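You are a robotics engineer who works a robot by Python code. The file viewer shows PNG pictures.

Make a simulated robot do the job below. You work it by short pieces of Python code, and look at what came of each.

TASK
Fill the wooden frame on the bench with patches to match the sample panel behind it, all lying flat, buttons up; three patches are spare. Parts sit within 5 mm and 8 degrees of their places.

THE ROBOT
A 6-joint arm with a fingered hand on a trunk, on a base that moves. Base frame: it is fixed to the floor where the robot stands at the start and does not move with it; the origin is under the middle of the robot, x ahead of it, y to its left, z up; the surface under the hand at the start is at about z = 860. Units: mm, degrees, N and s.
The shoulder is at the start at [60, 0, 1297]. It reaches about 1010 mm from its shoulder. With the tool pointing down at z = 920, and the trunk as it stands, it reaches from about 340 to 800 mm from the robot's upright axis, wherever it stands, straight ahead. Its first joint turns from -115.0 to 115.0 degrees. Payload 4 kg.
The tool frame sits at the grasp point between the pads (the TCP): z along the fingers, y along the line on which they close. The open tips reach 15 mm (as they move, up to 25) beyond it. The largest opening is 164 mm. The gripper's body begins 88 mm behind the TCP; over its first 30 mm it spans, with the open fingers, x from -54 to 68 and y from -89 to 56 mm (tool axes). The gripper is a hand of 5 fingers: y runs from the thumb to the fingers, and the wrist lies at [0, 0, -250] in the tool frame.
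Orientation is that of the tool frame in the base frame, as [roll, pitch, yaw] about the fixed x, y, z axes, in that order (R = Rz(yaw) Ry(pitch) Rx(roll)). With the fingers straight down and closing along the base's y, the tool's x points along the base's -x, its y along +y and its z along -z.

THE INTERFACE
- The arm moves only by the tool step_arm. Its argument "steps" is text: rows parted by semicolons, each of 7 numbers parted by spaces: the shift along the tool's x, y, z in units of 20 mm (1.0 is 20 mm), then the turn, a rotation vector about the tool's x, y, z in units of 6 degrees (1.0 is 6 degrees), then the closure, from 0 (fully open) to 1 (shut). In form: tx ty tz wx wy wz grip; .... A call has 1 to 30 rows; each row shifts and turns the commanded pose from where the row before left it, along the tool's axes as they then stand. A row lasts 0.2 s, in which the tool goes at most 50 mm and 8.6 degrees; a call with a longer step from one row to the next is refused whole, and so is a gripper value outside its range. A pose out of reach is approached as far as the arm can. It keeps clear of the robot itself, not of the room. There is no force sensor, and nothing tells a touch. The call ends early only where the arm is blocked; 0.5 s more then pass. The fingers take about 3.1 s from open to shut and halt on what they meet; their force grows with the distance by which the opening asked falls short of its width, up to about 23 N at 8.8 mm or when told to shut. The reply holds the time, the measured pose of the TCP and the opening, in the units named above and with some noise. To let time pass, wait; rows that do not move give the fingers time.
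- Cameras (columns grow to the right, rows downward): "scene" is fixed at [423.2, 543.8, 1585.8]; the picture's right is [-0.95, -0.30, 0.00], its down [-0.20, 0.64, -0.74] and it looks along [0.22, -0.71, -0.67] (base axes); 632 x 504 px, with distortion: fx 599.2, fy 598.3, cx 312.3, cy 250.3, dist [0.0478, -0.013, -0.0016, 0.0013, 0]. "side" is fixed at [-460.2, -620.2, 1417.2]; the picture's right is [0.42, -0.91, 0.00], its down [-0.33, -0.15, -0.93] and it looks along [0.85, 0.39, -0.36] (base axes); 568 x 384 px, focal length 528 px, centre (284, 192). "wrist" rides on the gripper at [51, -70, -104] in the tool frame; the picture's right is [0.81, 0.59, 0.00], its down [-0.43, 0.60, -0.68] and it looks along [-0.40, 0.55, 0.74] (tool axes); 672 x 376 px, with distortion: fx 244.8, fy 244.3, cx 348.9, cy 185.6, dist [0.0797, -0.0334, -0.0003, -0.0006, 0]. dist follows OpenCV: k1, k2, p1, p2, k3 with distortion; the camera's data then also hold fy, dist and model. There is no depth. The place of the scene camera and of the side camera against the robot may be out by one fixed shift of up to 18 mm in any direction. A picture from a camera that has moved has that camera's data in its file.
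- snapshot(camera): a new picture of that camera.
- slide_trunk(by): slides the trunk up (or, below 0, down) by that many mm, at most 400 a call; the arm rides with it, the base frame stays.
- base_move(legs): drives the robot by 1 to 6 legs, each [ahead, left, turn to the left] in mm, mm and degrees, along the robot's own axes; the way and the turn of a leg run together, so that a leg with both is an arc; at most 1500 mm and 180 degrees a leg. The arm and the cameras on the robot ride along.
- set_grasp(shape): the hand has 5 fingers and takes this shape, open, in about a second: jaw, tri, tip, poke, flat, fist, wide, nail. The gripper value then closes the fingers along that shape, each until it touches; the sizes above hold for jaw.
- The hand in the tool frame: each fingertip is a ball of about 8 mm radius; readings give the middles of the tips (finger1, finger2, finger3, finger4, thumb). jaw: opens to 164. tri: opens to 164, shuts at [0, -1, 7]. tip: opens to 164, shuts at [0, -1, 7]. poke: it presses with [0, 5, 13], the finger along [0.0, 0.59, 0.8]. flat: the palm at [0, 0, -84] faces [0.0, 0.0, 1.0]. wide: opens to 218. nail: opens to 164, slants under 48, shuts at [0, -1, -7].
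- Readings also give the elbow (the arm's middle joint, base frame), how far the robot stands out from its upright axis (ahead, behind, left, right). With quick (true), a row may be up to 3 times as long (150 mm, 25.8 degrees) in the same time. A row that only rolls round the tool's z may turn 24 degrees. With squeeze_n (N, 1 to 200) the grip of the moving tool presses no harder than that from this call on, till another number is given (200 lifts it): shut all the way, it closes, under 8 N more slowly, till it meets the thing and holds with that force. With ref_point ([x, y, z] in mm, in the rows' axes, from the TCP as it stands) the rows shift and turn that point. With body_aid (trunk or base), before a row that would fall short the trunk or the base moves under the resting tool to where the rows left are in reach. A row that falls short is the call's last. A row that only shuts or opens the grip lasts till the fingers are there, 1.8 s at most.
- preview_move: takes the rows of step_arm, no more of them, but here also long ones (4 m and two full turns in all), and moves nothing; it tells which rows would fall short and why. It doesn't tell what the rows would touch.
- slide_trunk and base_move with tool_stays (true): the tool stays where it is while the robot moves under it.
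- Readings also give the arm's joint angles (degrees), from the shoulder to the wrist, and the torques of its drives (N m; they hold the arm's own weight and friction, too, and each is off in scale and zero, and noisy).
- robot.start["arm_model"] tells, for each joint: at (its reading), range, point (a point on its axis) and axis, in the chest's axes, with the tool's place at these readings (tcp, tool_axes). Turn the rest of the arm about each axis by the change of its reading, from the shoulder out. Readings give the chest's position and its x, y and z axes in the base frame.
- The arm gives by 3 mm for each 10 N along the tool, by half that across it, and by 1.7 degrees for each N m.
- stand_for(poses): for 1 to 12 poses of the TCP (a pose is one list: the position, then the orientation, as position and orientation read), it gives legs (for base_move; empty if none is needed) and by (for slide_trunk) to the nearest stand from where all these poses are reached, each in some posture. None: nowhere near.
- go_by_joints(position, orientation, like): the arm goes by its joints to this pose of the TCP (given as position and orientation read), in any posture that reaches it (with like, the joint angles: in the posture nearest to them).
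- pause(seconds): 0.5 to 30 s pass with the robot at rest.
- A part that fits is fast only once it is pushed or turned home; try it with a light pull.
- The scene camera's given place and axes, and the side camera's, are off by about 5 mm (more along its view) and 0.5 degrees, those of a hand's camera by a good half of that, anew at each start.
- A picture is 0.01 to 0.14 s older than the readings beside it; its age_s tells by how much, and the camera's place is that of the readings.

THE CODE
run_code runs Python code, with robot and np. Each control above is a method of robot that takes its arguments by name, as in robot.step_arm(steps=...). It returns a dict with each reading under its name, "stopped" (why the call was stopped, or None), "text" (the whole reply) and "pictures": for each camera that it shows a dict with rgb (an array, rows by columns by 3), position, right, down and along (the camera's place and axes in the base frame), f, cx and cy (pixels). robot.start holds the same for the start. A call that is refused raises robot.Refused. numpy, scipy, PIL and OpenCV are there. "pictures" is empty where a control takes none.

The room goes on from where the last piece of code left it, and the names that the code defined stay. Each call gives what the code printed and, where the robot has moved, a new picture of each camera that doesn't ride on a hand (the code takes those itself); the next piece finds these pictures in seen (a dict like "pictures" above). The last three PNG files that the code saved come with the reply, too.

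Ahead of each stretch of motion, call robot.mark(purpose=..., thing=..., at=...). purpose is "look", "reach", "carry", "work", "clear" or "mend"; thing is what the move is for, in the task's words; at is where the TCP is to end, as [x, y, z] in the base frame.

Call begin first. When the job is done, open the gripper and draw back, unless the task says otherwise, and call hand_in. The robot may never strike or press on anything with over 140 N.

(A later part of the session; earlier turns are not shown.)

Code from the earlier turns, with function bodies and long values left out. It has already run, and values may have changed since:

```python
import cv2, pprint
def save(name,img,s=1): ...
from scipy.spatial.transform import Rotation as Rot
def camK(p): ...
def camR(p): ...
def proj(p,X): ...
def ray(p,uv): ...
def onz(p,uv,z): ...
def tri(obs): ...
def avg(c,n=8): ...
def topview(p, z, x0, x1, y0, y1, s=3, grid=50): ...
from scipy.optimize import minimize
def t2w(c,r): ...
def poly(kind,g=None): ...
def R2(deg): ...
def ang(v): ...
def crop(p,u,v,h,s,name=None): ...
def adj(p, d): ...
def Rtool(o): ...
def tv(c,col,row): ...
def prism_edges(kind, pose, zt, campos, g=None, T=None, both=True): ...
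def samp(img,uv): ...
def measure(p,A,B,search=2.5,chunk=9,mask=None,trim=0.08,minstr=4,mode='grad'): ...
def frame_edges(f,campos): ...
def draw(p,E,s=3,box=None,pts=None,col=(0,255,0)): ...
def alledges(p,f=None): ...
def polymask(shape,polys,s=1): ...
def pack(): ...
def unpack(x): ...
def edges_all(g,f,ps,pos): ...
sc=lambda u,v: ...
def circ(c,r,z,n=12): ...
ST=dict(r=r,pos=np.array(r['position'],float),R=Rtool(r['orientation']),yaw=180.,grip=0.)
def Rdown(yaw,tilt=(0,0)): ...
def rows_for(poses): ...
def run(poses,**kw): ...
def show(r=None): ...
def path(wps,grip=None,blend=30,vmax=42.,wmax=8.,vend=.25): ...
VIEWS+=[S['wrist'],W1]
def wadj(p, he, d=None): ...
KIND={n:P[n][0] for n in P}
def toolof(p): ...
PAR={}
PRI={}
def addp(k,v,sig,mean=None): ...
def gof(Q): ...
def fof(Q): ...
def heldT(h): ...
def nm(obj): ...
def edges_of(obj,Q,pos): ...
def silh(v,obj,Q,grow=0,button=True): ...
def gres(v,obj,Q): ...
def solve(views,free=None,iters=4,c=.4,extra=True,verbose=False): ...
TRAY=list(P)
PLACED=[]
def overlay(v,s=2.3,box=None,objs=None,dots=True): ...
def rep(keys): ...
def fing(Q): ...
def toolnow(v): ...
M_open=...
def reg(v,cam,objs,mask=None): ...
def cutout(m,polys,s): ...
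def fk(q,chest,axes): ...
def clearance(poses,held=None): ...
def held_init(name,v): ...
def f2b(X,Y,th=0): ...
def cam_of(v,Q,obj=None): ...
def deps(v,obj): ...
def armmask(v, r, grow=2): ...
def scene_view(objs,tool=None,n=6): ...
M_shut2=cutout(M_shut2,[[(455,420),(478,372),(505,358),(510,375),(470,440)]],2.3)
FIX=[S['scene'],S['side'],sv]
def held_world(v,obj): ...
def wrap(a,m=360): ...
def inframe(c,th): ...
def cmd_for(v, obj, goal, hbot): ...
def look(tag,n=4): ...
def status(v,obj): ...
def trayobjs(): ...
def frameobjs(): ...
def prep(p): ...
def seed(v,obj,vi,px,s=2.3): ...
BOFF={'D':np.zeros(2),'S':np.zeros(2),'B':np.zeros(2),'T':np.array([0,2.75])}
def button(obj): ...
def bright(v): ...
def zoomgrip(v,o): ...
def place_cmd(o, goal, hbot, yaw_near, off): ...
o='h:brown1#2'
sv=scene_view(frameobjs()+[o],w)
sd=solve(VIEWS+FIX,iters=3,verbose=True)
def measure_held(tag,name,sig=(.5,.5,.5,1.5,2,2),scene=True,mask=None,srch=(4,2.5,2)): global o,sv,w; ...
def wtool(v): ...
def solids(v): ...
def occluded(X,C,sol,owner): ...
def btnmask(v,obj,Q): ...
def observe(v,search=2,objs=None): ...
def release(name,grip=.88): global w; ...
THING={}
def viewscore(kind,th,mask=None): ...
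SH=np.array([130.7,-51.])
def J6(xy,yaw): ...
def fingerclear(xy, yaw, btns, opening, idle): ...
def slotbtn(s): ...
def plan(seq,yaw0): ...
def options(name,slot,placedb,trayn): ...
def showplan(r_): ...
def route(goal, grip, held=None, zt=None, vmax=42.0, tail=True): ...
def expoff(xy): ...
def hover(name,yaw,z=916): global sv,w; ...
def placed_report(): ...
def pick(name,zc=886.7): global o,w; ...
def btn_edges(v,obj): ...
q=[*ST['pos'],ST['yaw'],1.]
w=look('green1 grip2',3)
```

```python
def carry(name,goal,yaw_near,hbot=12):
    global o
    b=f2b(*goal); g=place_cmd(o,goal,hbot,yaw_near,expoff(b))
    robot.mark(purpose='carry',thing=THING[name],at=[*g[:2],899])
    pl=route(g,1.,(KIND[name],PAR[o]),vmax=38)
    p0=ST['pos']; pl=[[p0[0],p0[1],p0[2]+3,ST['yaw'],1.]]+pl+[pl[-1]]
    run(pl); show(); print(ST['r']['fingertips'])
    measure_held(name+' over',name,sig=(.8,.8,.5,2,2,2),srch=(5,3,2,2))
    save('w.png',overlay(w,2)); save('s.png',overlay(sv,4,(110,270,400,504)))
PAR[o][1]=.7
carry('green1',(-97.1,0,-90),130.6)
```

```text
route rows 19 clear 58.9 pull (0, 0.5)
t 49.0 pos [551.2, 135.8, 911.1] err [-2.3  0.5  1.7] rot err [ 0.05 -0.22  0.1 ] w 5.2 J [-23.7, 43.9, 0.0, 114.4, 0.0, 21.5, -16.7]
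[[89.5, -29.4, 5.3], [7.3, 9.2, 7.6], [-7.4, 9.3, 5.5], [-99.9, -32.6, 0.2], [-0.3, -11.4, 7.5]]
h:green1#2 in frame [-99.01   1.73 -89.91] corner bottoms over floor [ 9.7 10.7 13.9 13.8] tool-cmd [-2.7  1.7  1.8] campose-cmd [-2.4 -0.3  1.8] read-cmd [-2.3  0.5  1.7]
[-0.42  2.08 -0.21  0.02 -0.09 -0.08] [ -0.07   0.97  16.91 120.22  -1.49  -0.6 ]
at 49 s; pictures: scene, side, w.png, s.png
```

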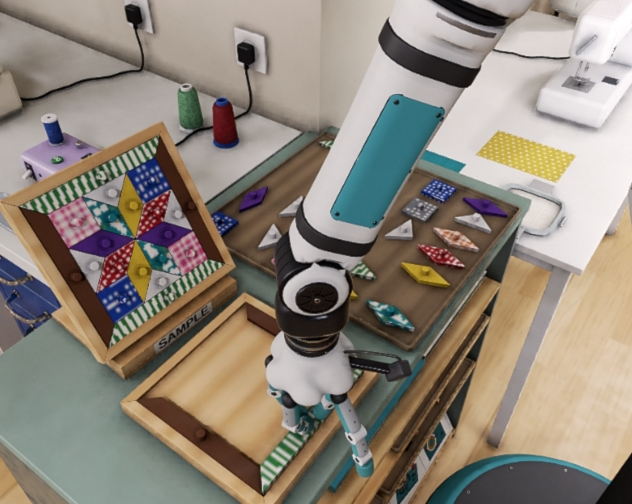

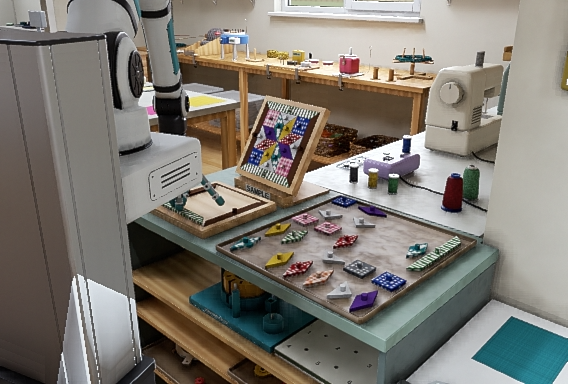

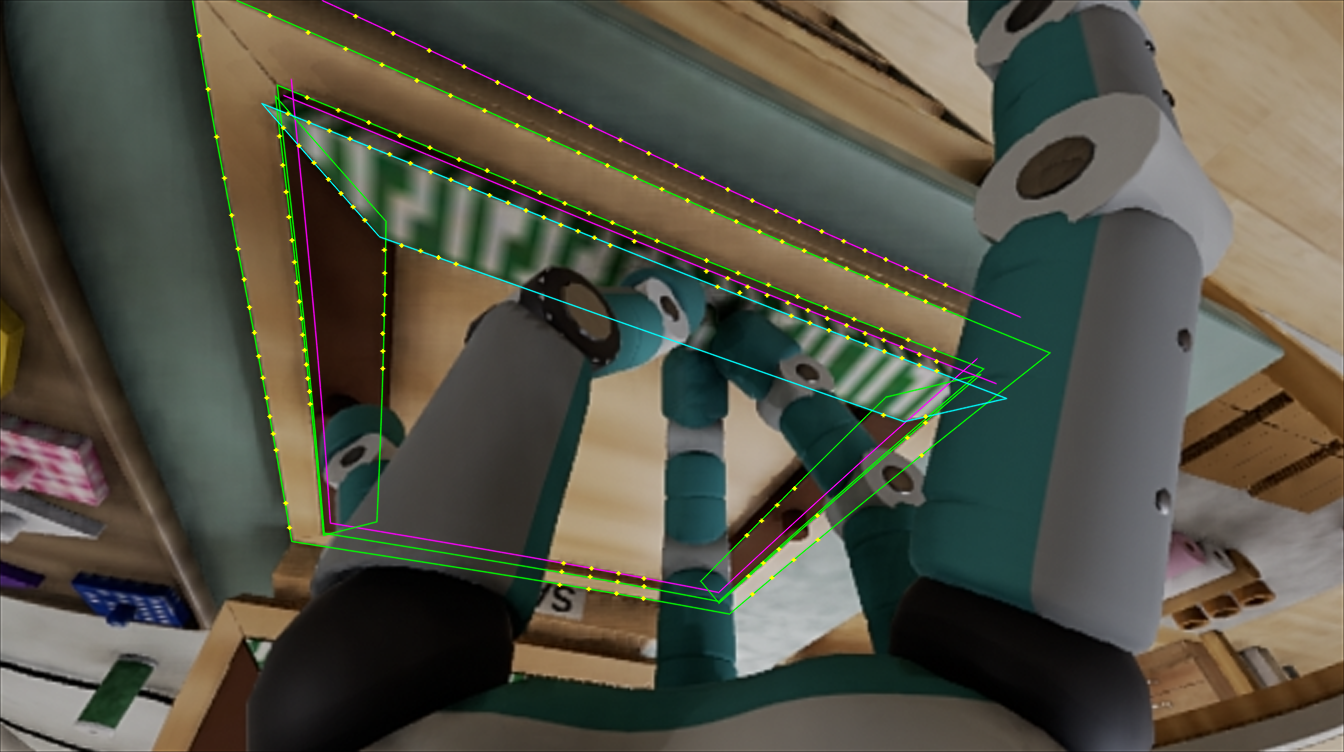

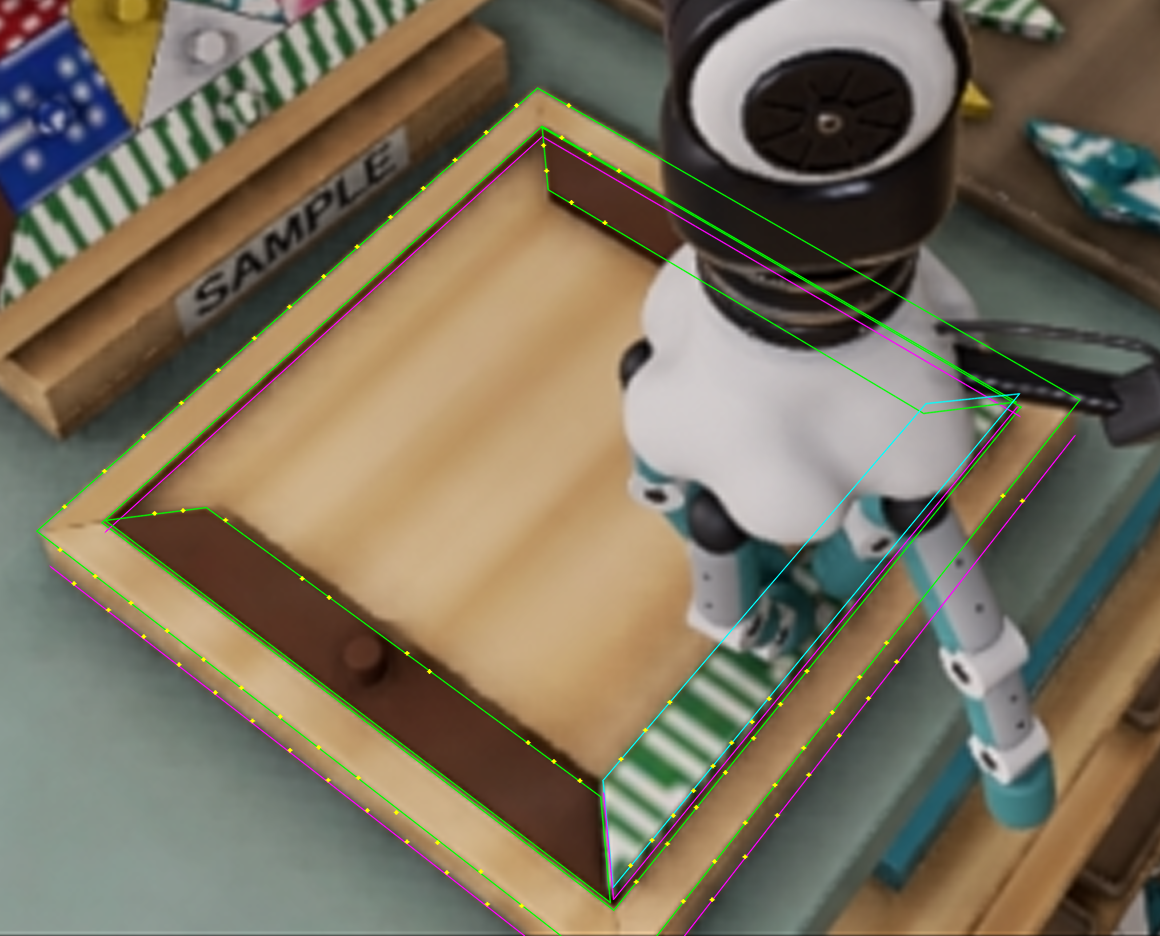

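```python
def fpoly(kind,pose): return poly(kind,gof(PAR))@R2(pose[2]).T+np.array(pose[:2])
def sat(A,B):
    best=-1e9
    for U,V in((A,B),(B,A)):
        e=np.roll(U,-1,0)-U; n=np.c_[e[:,1],-e[:,0]]; n/=np.linalg.norm(n,axis=1,keepdims=True)
        best=max(best,((V@n.T).min(0)-(n*U).sum(1)).max())
    return best
def qf(n): return inframe(PAR['q:'+n],PAR['q:'+n][2])
def gaps(kind,pose,skip=(),lim=6):
    A=fpoly(kind,pose); h=PAR['fdim'][0]/2-.5; g={'wallF':h-A[:,0].max(),'wallN':h+A[:,0].min(),'wallL':h-A[:,1].max(),'wallR':h+A[:,1].min()}
    for n in PLACED:
        if n not in skip: g[n]=sat(A,fpoly(KIND[n],qf(n)))
    return {k:round(float(v),2) for k,v in g.items() if v<lim}
def entry(kind,nom,cap=2.2,fixth=False):
    def cost(x):
        g=np.array(list(gaps2(kind,x).values())+[9.]); return np.log(np.exp(-np.minimum(g,cap+1)/.25).sum()+np.exp(-cap/.25))*.25+.004*((x[0]-nom[0])**2+(x[1]-nom[1])**2)+.05*(x[2]-nom[2])**2
    r_=minimize(cost,np.array(nom,float),method='Nelder-Mead',options=dict(initial_simplex=np.array(nom,float)+np.r_[np.zeros((1,3)),np.eye(3)*[.8,.8,.3]],xatol=.01,fatol=1e-4))
    return r_.x
def gaps2(kind,pose):
    A=fpoly(kind,pose); h=PAR['fdim'][0]/2-.5; g={'wallF':h-A[:,0].max(),'wallN':h+A[:,0].min(),'wallL':h-A[:,1].max(),'wallR':h+A[:,1].min()}
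    for n in PLACED: g[n]=sat(A,fpoly(KIND[n],qf(n)))
    return g
def nowpose():
    c,th,A=held_world(w,o); return inframe(c,th)
def glob(iters=3):
    global sd
    sd=solve(VIEWS+FIX,iters=iters,verbose=True)
for v in VIEWS+FIX: observe(v,2.)
glob(); rep(['he','scene','dD','dS','dT','dB','t','ztray','zplaced','frame','fdim',w['key'],o]); status(w,o); placed_report()
print(gaps('B',nowpose())); e=entry('B',(-97.2,0,-90)); print(e,gaps('B',e))
for v in VIEWS[2:]: print(v['tag'],int(v.get('yaw',180)),np.round(toolnow(v)[0]-v['cmd'][0],1),np.round(PAR[v['key']],2))
```

```text
n 5205 median 0.14
he [-0.52 -0.95  2.19 -0.01  0.4  -0.09] +- [0.2  0.22 0.26 0.04 0.05 0.04]
scene [  9.72 -11.27 -18.36   0.24   0.41  -0.32] +- [0.82 0.65 0.9  0.04 0.04 0.05]
dD [49.12] +- [0.11]
dS [49.63] +- [0.2]
dT [49.21] +- [0.14]
dB [216.67  23.08] +- [0.26 0.05]
t [7.37] +- [0.09]
ztray [872.45] +- [0.29]
zplaced [882.05] +- [0.33]
frame [644.42 102.42 -19.35] +- [0.32 0.31 0.05]
fdim [219.65 249.   880.26 874.75 859.14] +- [0.22 0.25 0.32 0.33 0.43]
v:19 [-0.35  1.26  0.06  0.08 -0.07 -0.04] +- [0.38 0.44 0.32 0.08 0.06 0.05]
h:green1#2 [  0.09   0.84  17.   120.19  -1.32  -0.57] +- [0.44 0.45 0.36 0.29 0.64 0.58]
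h:green1#2 in frame [-99.11   1.85 -89.97] corner bottoms over floor [10.1 11.  14.  13.9] tool-cmd [-2.6  1.   2. ] campose-cmd [-2.4 -0.3  1.8] read-cmd [-2.3  0.5  1.7]
brown2 [  0.03  97.78 179.86]
brown1 [  0.23 -97.97   0.12]
{'wallN': -1.39, 'wallL': -0.86, 'wallR': 2.83, 'brown2': 1.21, 'brown1': 4.01}
[-96.86993629  -0.05355642 -90.00013643] {'wallN': 0.92, 'wallL': 1.04, 'wallR': 0.93, 'brown2': 0.94, 'brown1': 1.11}
brown2 hover 180 [-1.3 -0.   1.3] [ 0.24 -0.22  0.   -0.04 -0.04  0.02]
brown2 down 180 [-2.7  0.6  3. ] [-0.14 -0.62 -0.68 -0.02  0.04  0.09]
brown2 grip 180 [-2.5  1.2  5. ] [-1.06  0.51  0.08  0.   -0.02  0.04]
brown2 over 180 [ 0.2 -0.1  1.9] [-0.25 -0.27 -0.26  0.03  0.03 -0.02]
brown2 low 181 [-1.6 -0.1  1.1] [ 0.16  0.83 -0.31  0.07  0.02 -0.  ]
brown2 low2 181 [-1.  -0.9  1.2] [-0.36  0.04 -0.15 -0.    0.05  0.04]
brown2 in 181 [-1.6 -1.4  2.4] [ 0.29 -0.28 -0.02 -0.    0.    0.03]
brown2 free 181 [-1.8 -1.2  2.5] [ 0.05 -0.49  0.14  0.03  0.01  0.02]
brown1 hover 140 [-3.3  1.3  0.6] [-0.73  0.22 -0.09  0.03  0.01 -0.  ]
brown1 grip 140 [-2.1  0.6  2.2] [-0.44  0.23  0.59  0.04 -0.02 -0.07]
brown1 lifted 140 [-3.   0.4  2.1] [-1.18 -0.45 -0.14  0.04  0.03  0.  ]
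brown1 over 229 [-0.9  0.7  1.9] [ 0.4  -1.58  0.31 -0.07 -0.07  0.06]
brown1 in 229 [0.1 1.  2.3] [-0.22  0.06  0.19 -0.03 -0.03  0.02]
brown1 free 229 [-0.7 -0.5  1.5] [ 0.55 -0.03 -0.34 -0.05 -0.12 -0.05]
green1 hover 220 [-2.9 -1.1 -0.2] [ 0.33  0.5  -0.58  0.03 -0.05  0.08]
green1 grip 220 [-1.9 -1.1  2.9] [ 0.11  0.45 -0.55 -0.   -0.04 -0.05]
green1 grip2 220 [-1.5 -1.3  3.1] [ 0.14  0.55 -0.55 -0.01 -0.03 -0.05]
green1 over 130 [-2.6  1.   2. ] [-0.35  1.26  0.06  0.08 -0.07 -0.04]
at 49 s; pictures: none, as the robot has not moved
```

```python
def adjust(name,goal,hbot,gain=1.,n=2):
    cur=nowpose(); goal=np.array(goal,float); tg=np.r_[cur[:2]+(goal[:2]-cur[:2])*gain,goal[2]]
    g=cmd_for(w,o,tg,hbot); a=np.r_[ST['pos'],ST['yaw']]; print('step',np.round(g-a,2))
    run([[*(a+(g-a)*(k+1)/n),1.] for k in range(n)]+[[*g,1.]]); print(ST['r']['joint torques'],ST['r']['width'])
    measure_held(name+' adj',name,sig=(.25,.25,.25,.4,.6,.6),srch=(3,2,2))
    print(gaps(KIND[name],nowpose()))
adjust('green1',e,11.,gain=.85)
save('w.png',overlay(w,2))
```

```text
step [ 1.26 -2.16 -1.25 -0.03]
[0.28, -18.51, -0.03, -4.19, 0.01, 0.02, 0.08] 5.2
h:green1#3 in frame [-97.17   0.4  -89.96] corner bottoms over floor [ 8.9  9.9 12.8 12.6] tool-cmd [-2.5  1.2  2.1] campose-cmd [-1.3 -0.   2.7] read-cmd [-0.8  0.9  1.8]
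[-1.19  1.1  -0.61  0.05  0.01  0.02] [  0.07   0.83  17.03 120.2   -1.39  -0.65]
{'wallN': 0.54, 'wallL': 0.59, 'wallR': 1.38, 'brown2': 0.86, 'brown1': 1.61}
at 50 s; pictures: scene, side, w.png
```

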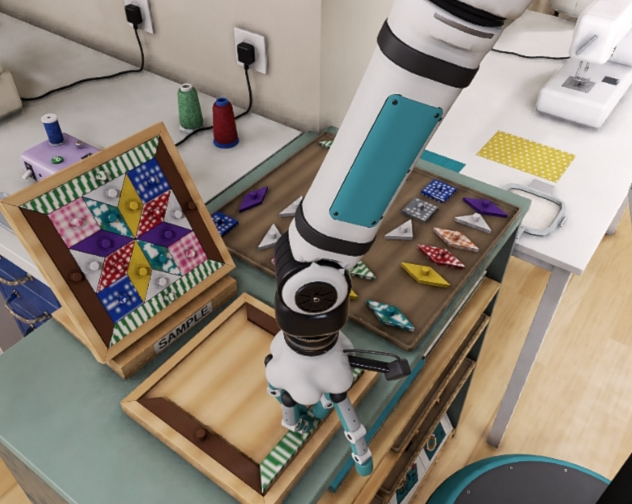

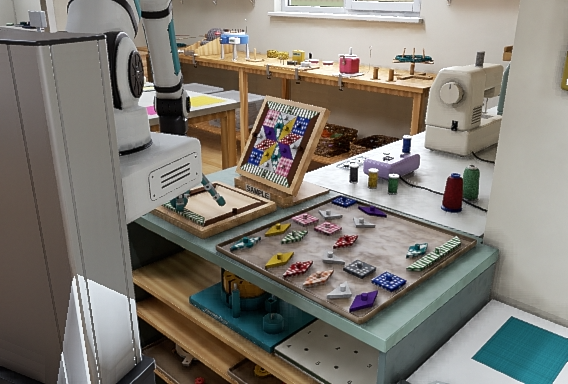

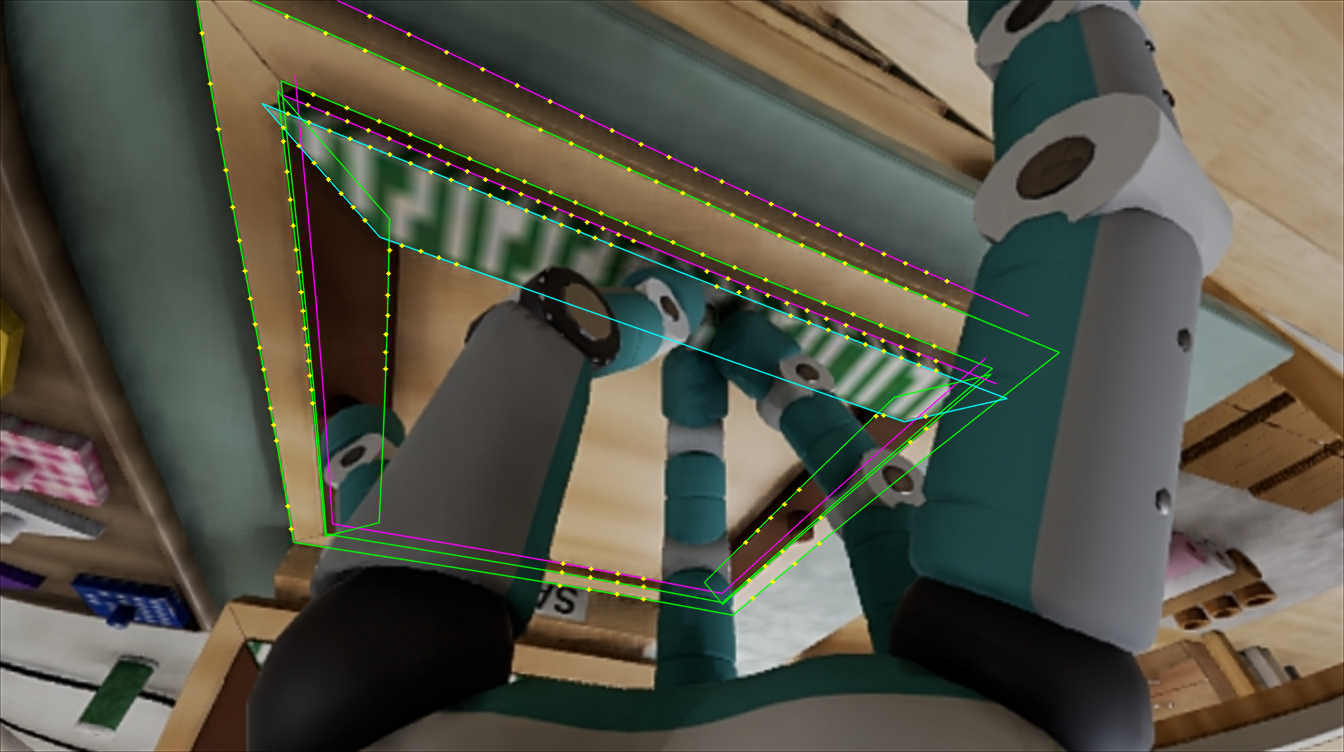

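```python
def insert(name,e,final,hs_=(8.5,6,3.5),n_slide=2,hend=-.4):
    e=np.array(e,float); final=np.array(final,float); hb=held_world(w,o)[0][2]-PAR['t'][0]-PAR['fdim'][3]
    seq_=[(e,min(hb-.8,10.5))]+[(e,h_) for h_ in hs_ if h_<hb-1.5]+[(e+(final-e)*(k+1)/n_slide,h_) for k,h_ in enumerate(np.linspace(1.8,.7,n_slide))]+[(final,hend)]
    run([[*cmd_for(w,o,g,h_),1.] for g,h_ in seq_]); show(); print(ST['r']['joint torques'],ST['r']['width'])
    PAR_o=PAR[o].copy(); PAR[o]=PAR_o*[1,1,1,1,.4,.4]; op=o
    measure_held(name+' in',name,sig=(.6,.6,.6,1,1,1),srch=(3,2,2)); PAR[op]=PAR_o
    print(gaps(KIND[name],nowpose()))
    save('w.png',overlay(w,2))
insert('green1',e,(-98.3,-.05,-90))
```

```text
t 51.3 pos [553.5, 133.1, 899.8] err [-0.1 -0.   3.1] rot err [-0.15 -0.13 -0.43] w 5.2 J [-23.4, 45.7, 0.0, 113.6, -0.2, 20.6, -16.4]
[0.43, -16.42, -0.33, -3.42, 0.03, -0.06, 0.09] 5.2
h:green1#4 in frame [-97.23  -0.16 -89.95] corner bottoms over floor [0.6 0.9 1.2 1. ] tool-cmd [-1.4  0.9  3.5] campose-cmd [-1.6  0.   3.3] read-cmd [-0.1 -0.   3.1]
[ 0.    0.83  0.03  0.05 -0.09 -0.03] [  0.04   0.67  17.11 120.74  -0.29  -0.27]
{'wallN': 0.47, 'wallL': 1.16, 'wallR': 0.82, 'brown2': 1.31, 'brown1': 1.24}
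at 51 s; pictures: scene, side, w.png
```

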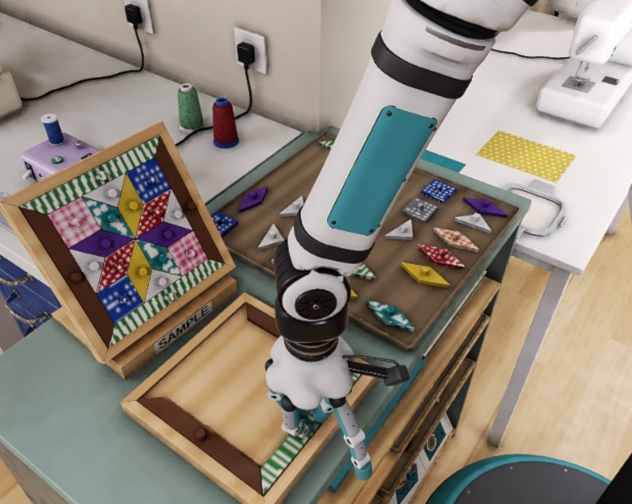

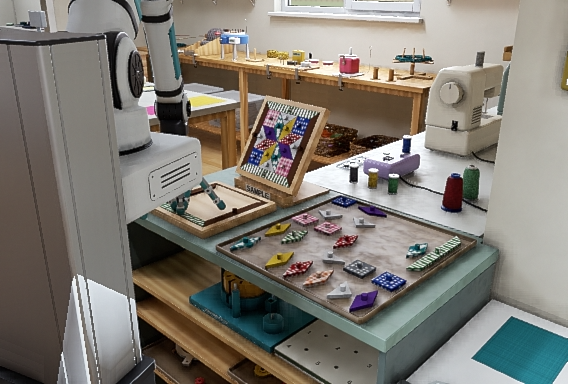

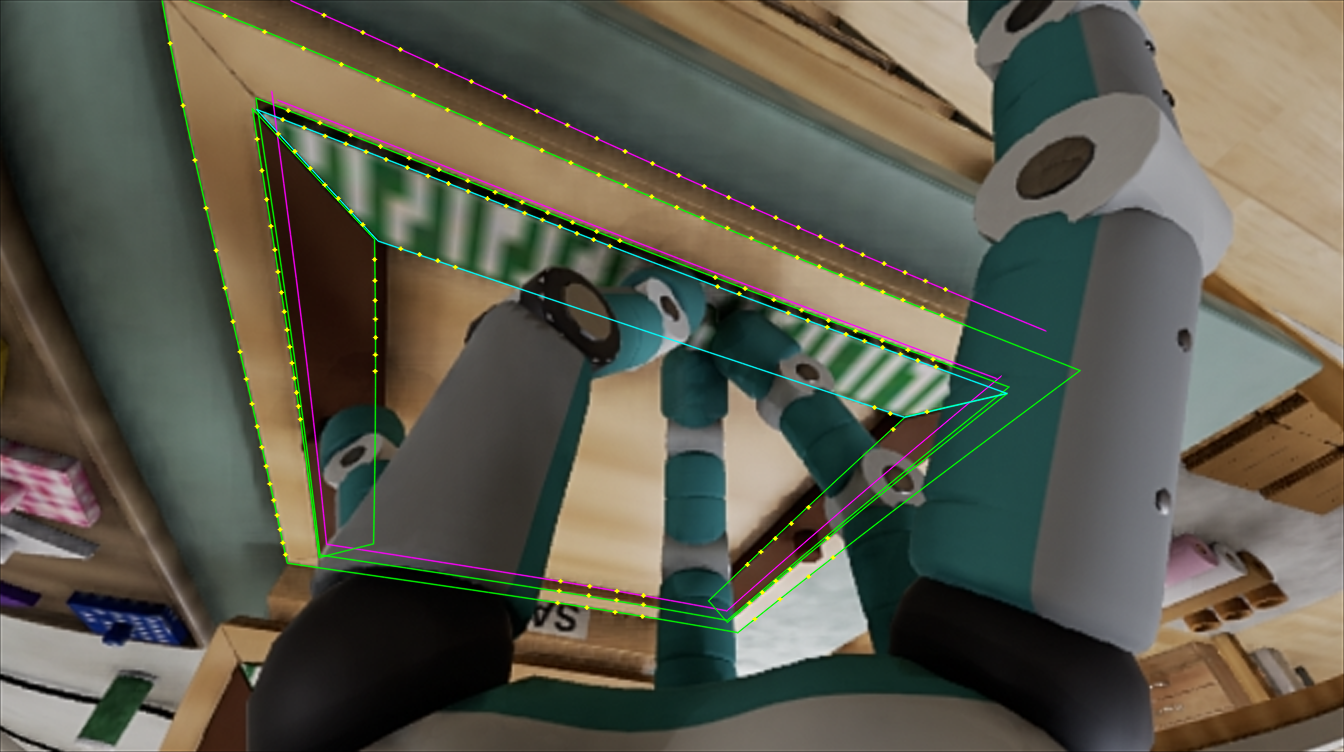

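```python
def nudge(dXY,dz=0.,dth=0.,n=1):
    d=R2(PAR['frame'][2])@np.array(dXY,float); a=np.r_[ST['pos'],ST['yaw']]; g=a+np.r_[d,dz,dth]
    run([[*(a+(g-a)*(k+1)/n),ST['grip']] for k in range(n)]); print(ST['r']['joint torques'])
nudge((-1.1,0),.6)
release('green1'); save('w.png',overlay(w,2))
```

```text
[-0.3, -18.36, 0.04, -2.77, 0.01, 0.1, 0.2]
t 53.4 pos [551.9, 134.2, 899.8] err [-0.6  0.7  2.5] rot err [-0.15 -0.13 -0.43] w 21.7 J [-23.5, 45.6, 0.0, 113.9, -0.1, 20.4, -16.3]
[0.53, -18.67, -0.18, -3.98, -0.01, -0.12, 0.15]
green1 lies at [-97.83  -1.16 -90.1 ]
at 53 s; pictures: scene, side, w.png
```

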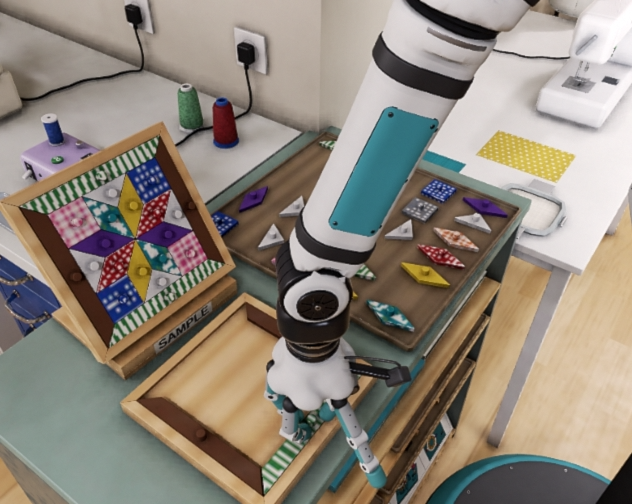

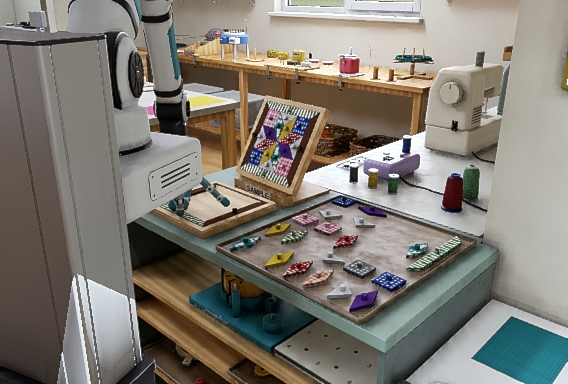

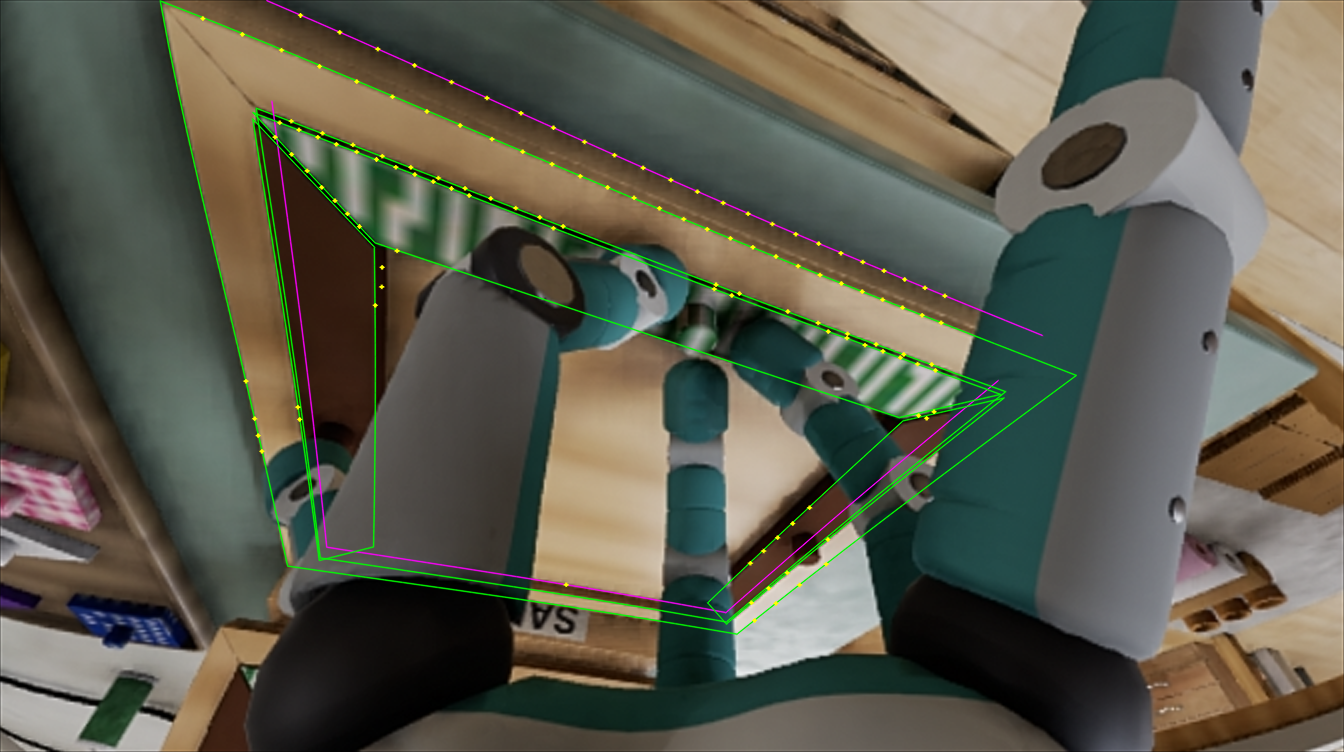

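```python
def initview(v):
    i=[k for k,u in enumerate(VIEWS) if u is v][0]; u=VIEWS[i-1]
    if 'cmd' in u and np.linalg.norm(u['cmd'][0]-v['cmd'][0])<20:
        pos,R=toolnow(u); pos=pos+v['cmd'][0]-u['cmd'][0]; R=v['cmd'][1]@u['cmd'][1].T@R
        p0,R0=toolof(v); k=.75; rv=np.degrees(Rot.from_matrix(R@R0.T).as_rotvec())*.5
        PAR[v['key']]=np.r_[0,0,0,rv]; p1=toolnow(v)[0]; PAR[v['key']][:3]=(pos*k+p0*(1-k))-p1
def reg(v,cam,objs,mask=None):
    v['cam']=cam; v['objs']=objs; v['obs']={}
    if mask is not None: v['mask']=mask
    if cam=='wrist':
        v['key']='v:%d'%len([k for k in PAR if k.startswith('v:')]); addp(v['key'],np.zeros(6),[1.,1.,.8,.1,.1,.1]); initview(v)
    return v
for k in PRI:
    if k.startswith('v:'): PRI[k]=(np.zeros(6),np.array([1.,1.,.8,.1,.1,.1]))
initview(w); PAR['q:green1']=f2b(-97.8,-.1,-90)
for s_ in (3,2,2): observe(w,s_); solve([w],free=[w['key'],'q:green1'],extra=False)
print(qf('green1'),PAR[w['key']],{k:len(x) for k,x in w['obs'].items()})
hover('green2',135.2); placed_report()
save('s.png',overlay(sv,4,(110,285,390,504),frameobjs()))
```

```text
[-97.86832282  -0.98898743 -90.05855396] [ 0.94420147  0.53667098 -1.10431304  0.04546572  0.08488181  0.04687666] {'frame': 92, 'q:brown2': 9, 'q:brown1': 25, 'q:green1': 29}
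route rows 19 clear 80.4 pull (0, 0.5)
t 58.3 pos [631.5, -493.3, 915.4] err [0.  0.6 1. ] rot err [-0.07 -0.07 -0.3 ] w 30.0 J [41.5, 65.7, 0.0, 65.7, 0.0, 48.3, -86.4]
patch moved by fit [ 0.    0.01 -0.01] n 50 tool-cmd [-1.4  1.   1.6]
brown2 [ -0.06  97.73 179.81]
brown1 [  0.28 -97.99   0.11]
green1 [-98.1   -1.01 -89.94]
at 58 s; pictures: scene, side, w.png, s.png
```

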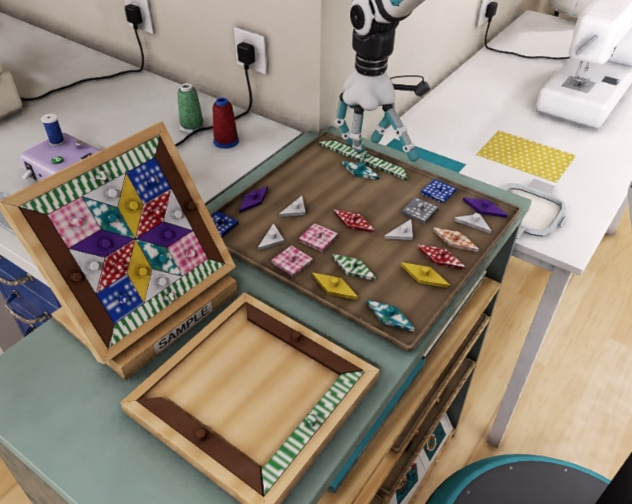

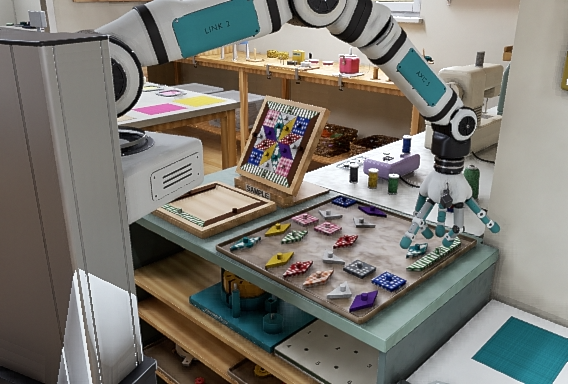

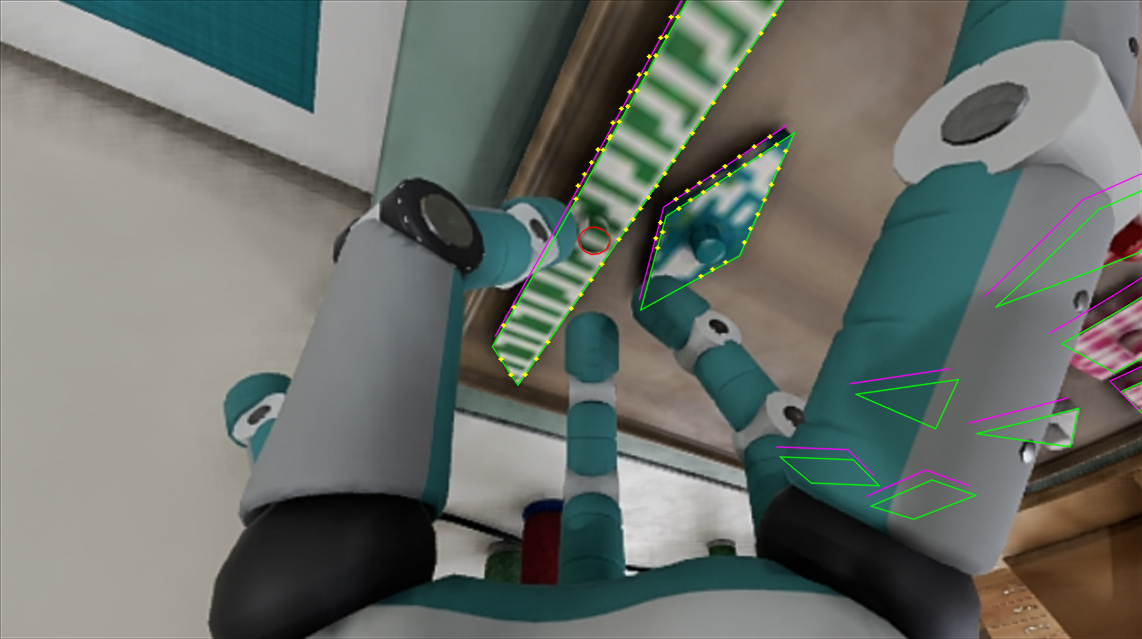

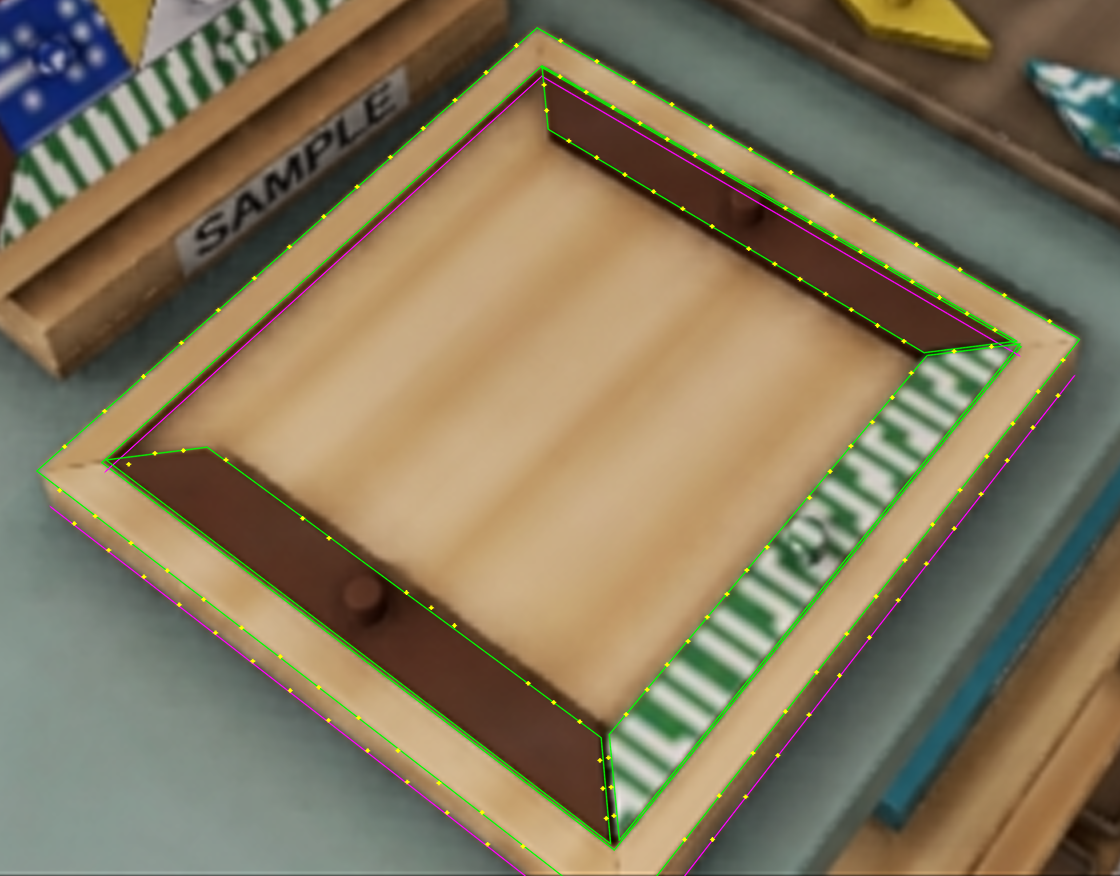

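```python
def pick(name,dz=16.7,sq=9):
    global w,o
    v=w; pos,R=toolnow(v); b=button('p:'+name); m=pos-v['cmd'][0]; e=expoff(b)
    off=np.r_[.8*m[:2]+.2*e[:2],.35*m[2]+.65*2.1]
    g=np.r_[b-(R@[0,-.2,0])[:2],PAR['ztray'][0]+dz]-off; y=ST['yaw']
    pl=path([[g[0],g[1],g[2]+13,y],[*g,y]],blend=8,vmax=10,vend=.25)
    run(pl+[[*g,y,ST['grip']],[*g,y,1.],[*g,y,1.]],squeeze_n=sq)
    if ST['r']['width']>10.5: print('width',ST['r']['width']); run([[*g,y,1.]]*2)
    show(); print(ST['r']['joint torques'],ST['r']['fingertips'])
    w=look(name+' grip',3); reg(w,'wrist',trayobjs(),M_shut2)
    for s_ in (4,2.5): observe(w,s_); solve([w],free=[w['key']],extra=False)
    w['objs'].remove('p:'+name); w['obs'].pop('p:'+name,None); observe(w,2); 
    if sum(len(x) for x in w['obs'].values())>25: solve([w],free=[w['key']],extra=False)
    h=held_init(name,w); print('tool-cmd',np.round(toolnow(w)[0]-w['cmd'][0],1),'held',np.round(h,2))
    bb=R2(h[3])@BOFF[KIND[name]]; bb=np.array([bb[0],-bb[1]]); print('button in tool',np.round(h[:2]+bb,2))
    m=h.copy(); m[:2]=.7*h[:2]+.3*(np.array([.3,0])-bb)
    o='h:'+name; addp(o,m,[.8,.8,.4,3,.4,.4]); TRAY.remove(name); w['objs'].append(o)
    for s_ in (4,2.5): observe(w,s_,[o]); solve([w],free=[o],extra=False)
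    print('held fit',np.round(PAR[o],2))
    save('w.png',np.hstack([overlay(w,1.2)[:450],cv2.resize(zoomgrip(w,o),(500,450))]))
pick('green2')
```

```text
t 61.5 pos [628.6, -492.8, 890.0] err [-2.6  0.5  2.8] rot err [ 0.   -0.14 -0.3 ] w 7.8 J [41.6, 68.7, 0.0, 64.3, 0.1, 46.8, -86.6]
[0.68, -24.73, -0.34, -6.21, -0.13, -0.05, 0.13] [[106.7, -34.8, -6.0], [7.5, 9.4, 6.7], [-6.8, 9.1, 7.5], [-107.7, -34.6, -5.4], [-0.8, -12.2, 5.9]]
tool-cmd [-3.2  0.8  2.3] held [-0.99  1.2  17.05 25.33  0.    0.  ]
button in tool [-0.99  1.2 ]
held fit [-0.7   0.5  16.74 25.34 -0.05  0.39]
at 61 s; pictures: scene, side, w.png
```

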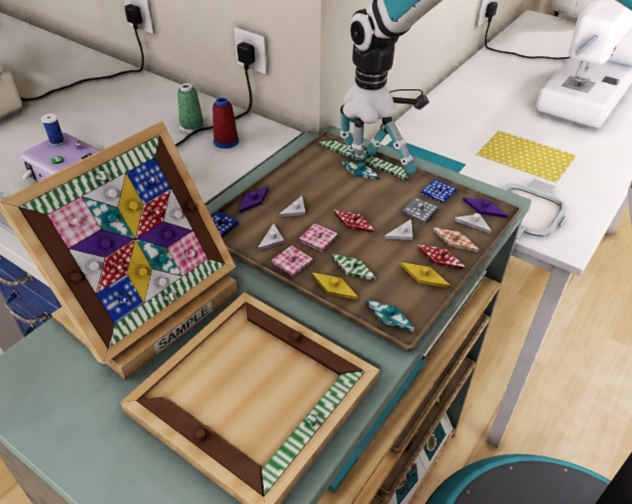

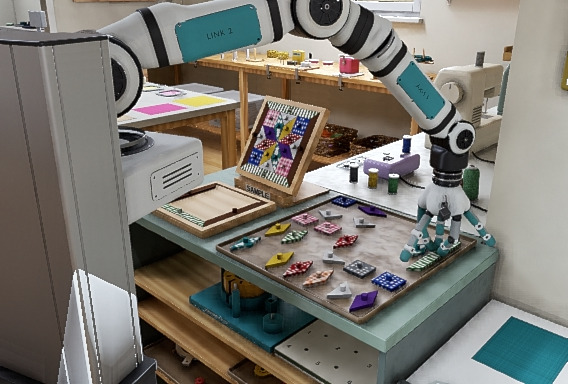

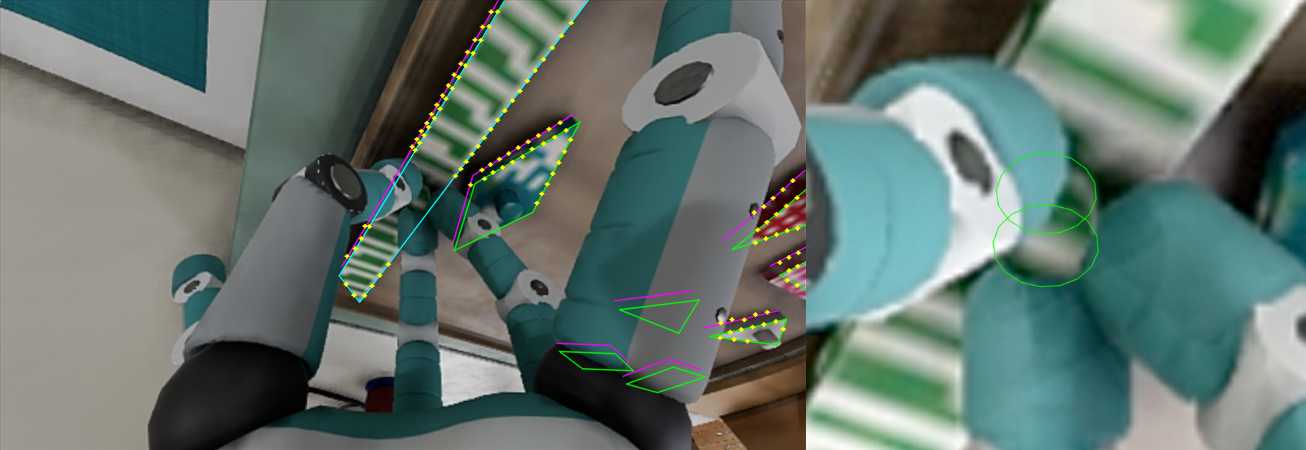

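```python
e=entry('B',(97.2,0,90)); print(e,gaps('B',e))
carry('green2',e,45.6,hbot=12)
print(gaps('B',nowpose()))
```

```text
[97.16099181 -0.02600717 89.999941  ] {'wallF': 0.63, 'wallL': 1.01, 'wallR': 0.96, 'brown2': 0.7, 'brown1': 0.72}
route rows 20 clear 13.5 pull (15, 0.5)
t 67.5 pos [736.0, 70.9, 911.4] err [-2.1 -0.5  2.1] rot err [-0.14 -0.14  0.08] w 7.6 J [-11.3, 59.1, 0.0, 80.3, -0.3, 40.3, 55.9]
[[88.9, -28.6, 5.3], [7.5, 9.4, 6.7], [-6.3, 7.7, 7.2], [-88.9, -28.6, 5.4], [-0.8, -12.2, 5.9]]
h:green2#2 in frame [97.17  0.17 91.31] corner bottoms over floor [12.8 12.   9.7  9.8] tool-cmd [-1.8 -0.2  0.8] campose-cmd [-1.6 -1.5  2.2] read-cmd [-2.1 -0.5  2.1]
[-0.26  1.14 -1.3   0.07 -0.03  0.  ] [-0.68  0.38 16.88 26.29 -0.27  1.24]
{'wallF': -1.85, 'wallL': 0.58, 'wallR': 1.45, 'brown2': -1.34, 'brown1': 2.13}
at 68 s; pictures: scene, side, w.png, s.png
```

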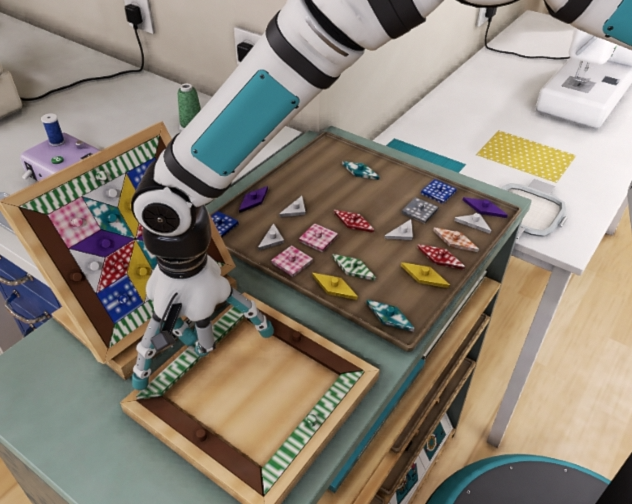

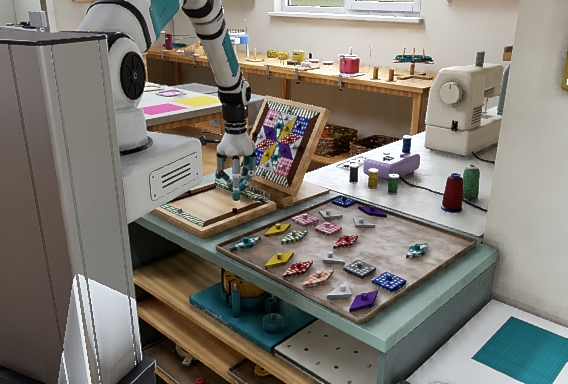

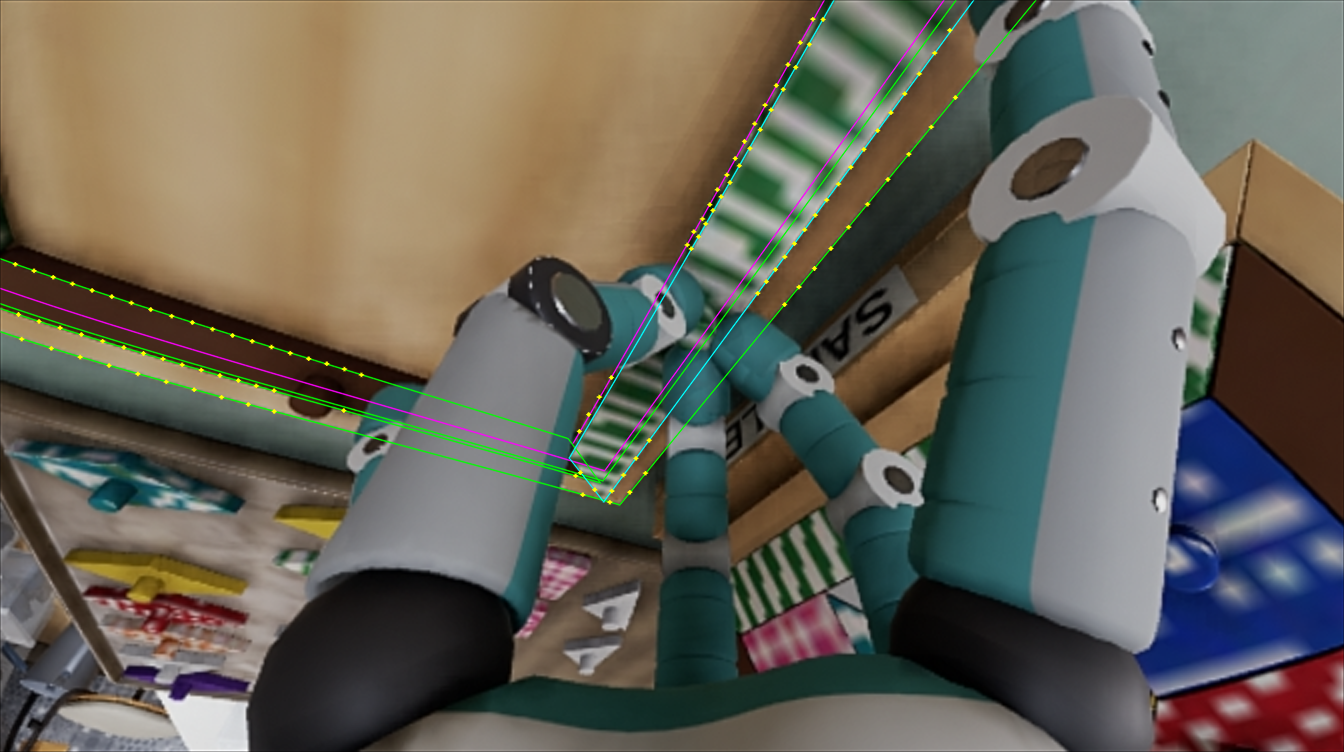

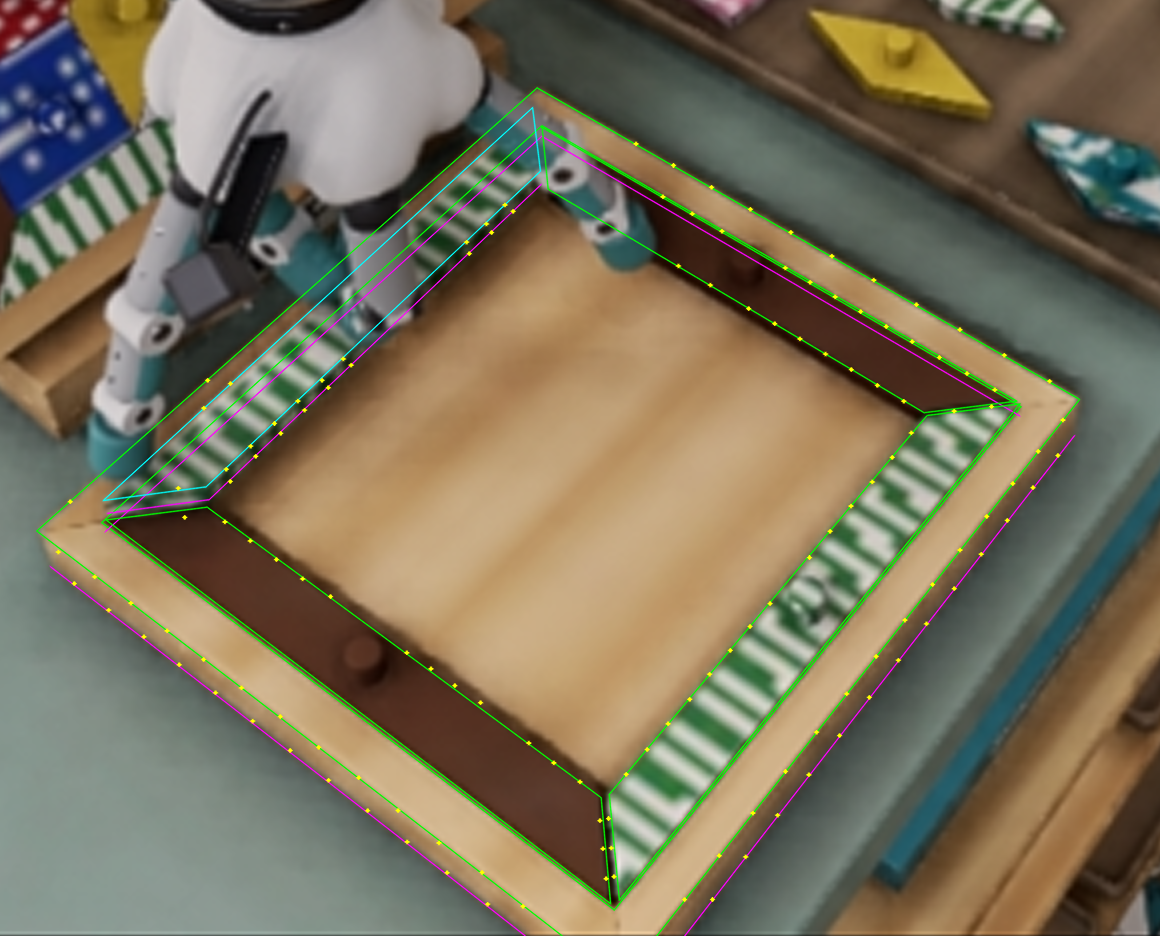

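```python
w['objs']+=trayobjs(); observe(w,2); glob(2); status(w,o); placed_report()
e=entry('B',(97.3,0,90))+[.1,0,0]; print(e,gaps('B',e))
adjust('green2',e,10.3,gain=1.)
save('w.png',overlay(w,2)); save('s.png',overlay(sv,7,(115,290,285,420)))
```

```text
n 6908 median 0.14
h:green2#2 in frame [97.06  0.52 91.3 ] corner bottoms over floor [12.7 12.   9.9 10. ] tool-cmd [-1.8 -0.1  1.2] campose-cmd [-1.6 -1.5  2.2] read-cmd [-2.1 -0.5  2.1]
brown2 [ -0.01  97.68 179.84]
brown1 [  0.29 -97.9    0.11]
green1 [-98.09  -1.03 -89.93]
[97.17844779 -0.00880765 89.99998566] {'wallF': 0.55, 'wallL': 1.03, 'wallR': 1.01, 'brown2': 0.79, 'brown1': 0.8}
step [-0.05 -0.54 -0.88 -1.3 ]
[0.33, -23.93, -0.12, -6.85, 0.01, 0.04, 0.08] 7.6
h:green2#3 in frame [96.86 -0.12 89.77] corner bottoms over floor [11.9 11.3  8.4  8.3] tool-cmd [-2.1 -0.2  0.9] campose-cmd [-2.5 -0.7  1.4] read-cmd [-2.4  0.2  1. ]
[ 0.36  0.48 -0.42  0.04  0.01  0.02] [-0.65  0.41 16.94 26.29 -0.24  1.19]
{'wallF': 0.44, 'wallL': 1.19, 'wallR': 0.85, 'brown2': 0.95, 'brown1': 0.16}
at 69 s; pictures: scene, side, w.png, s.png
```

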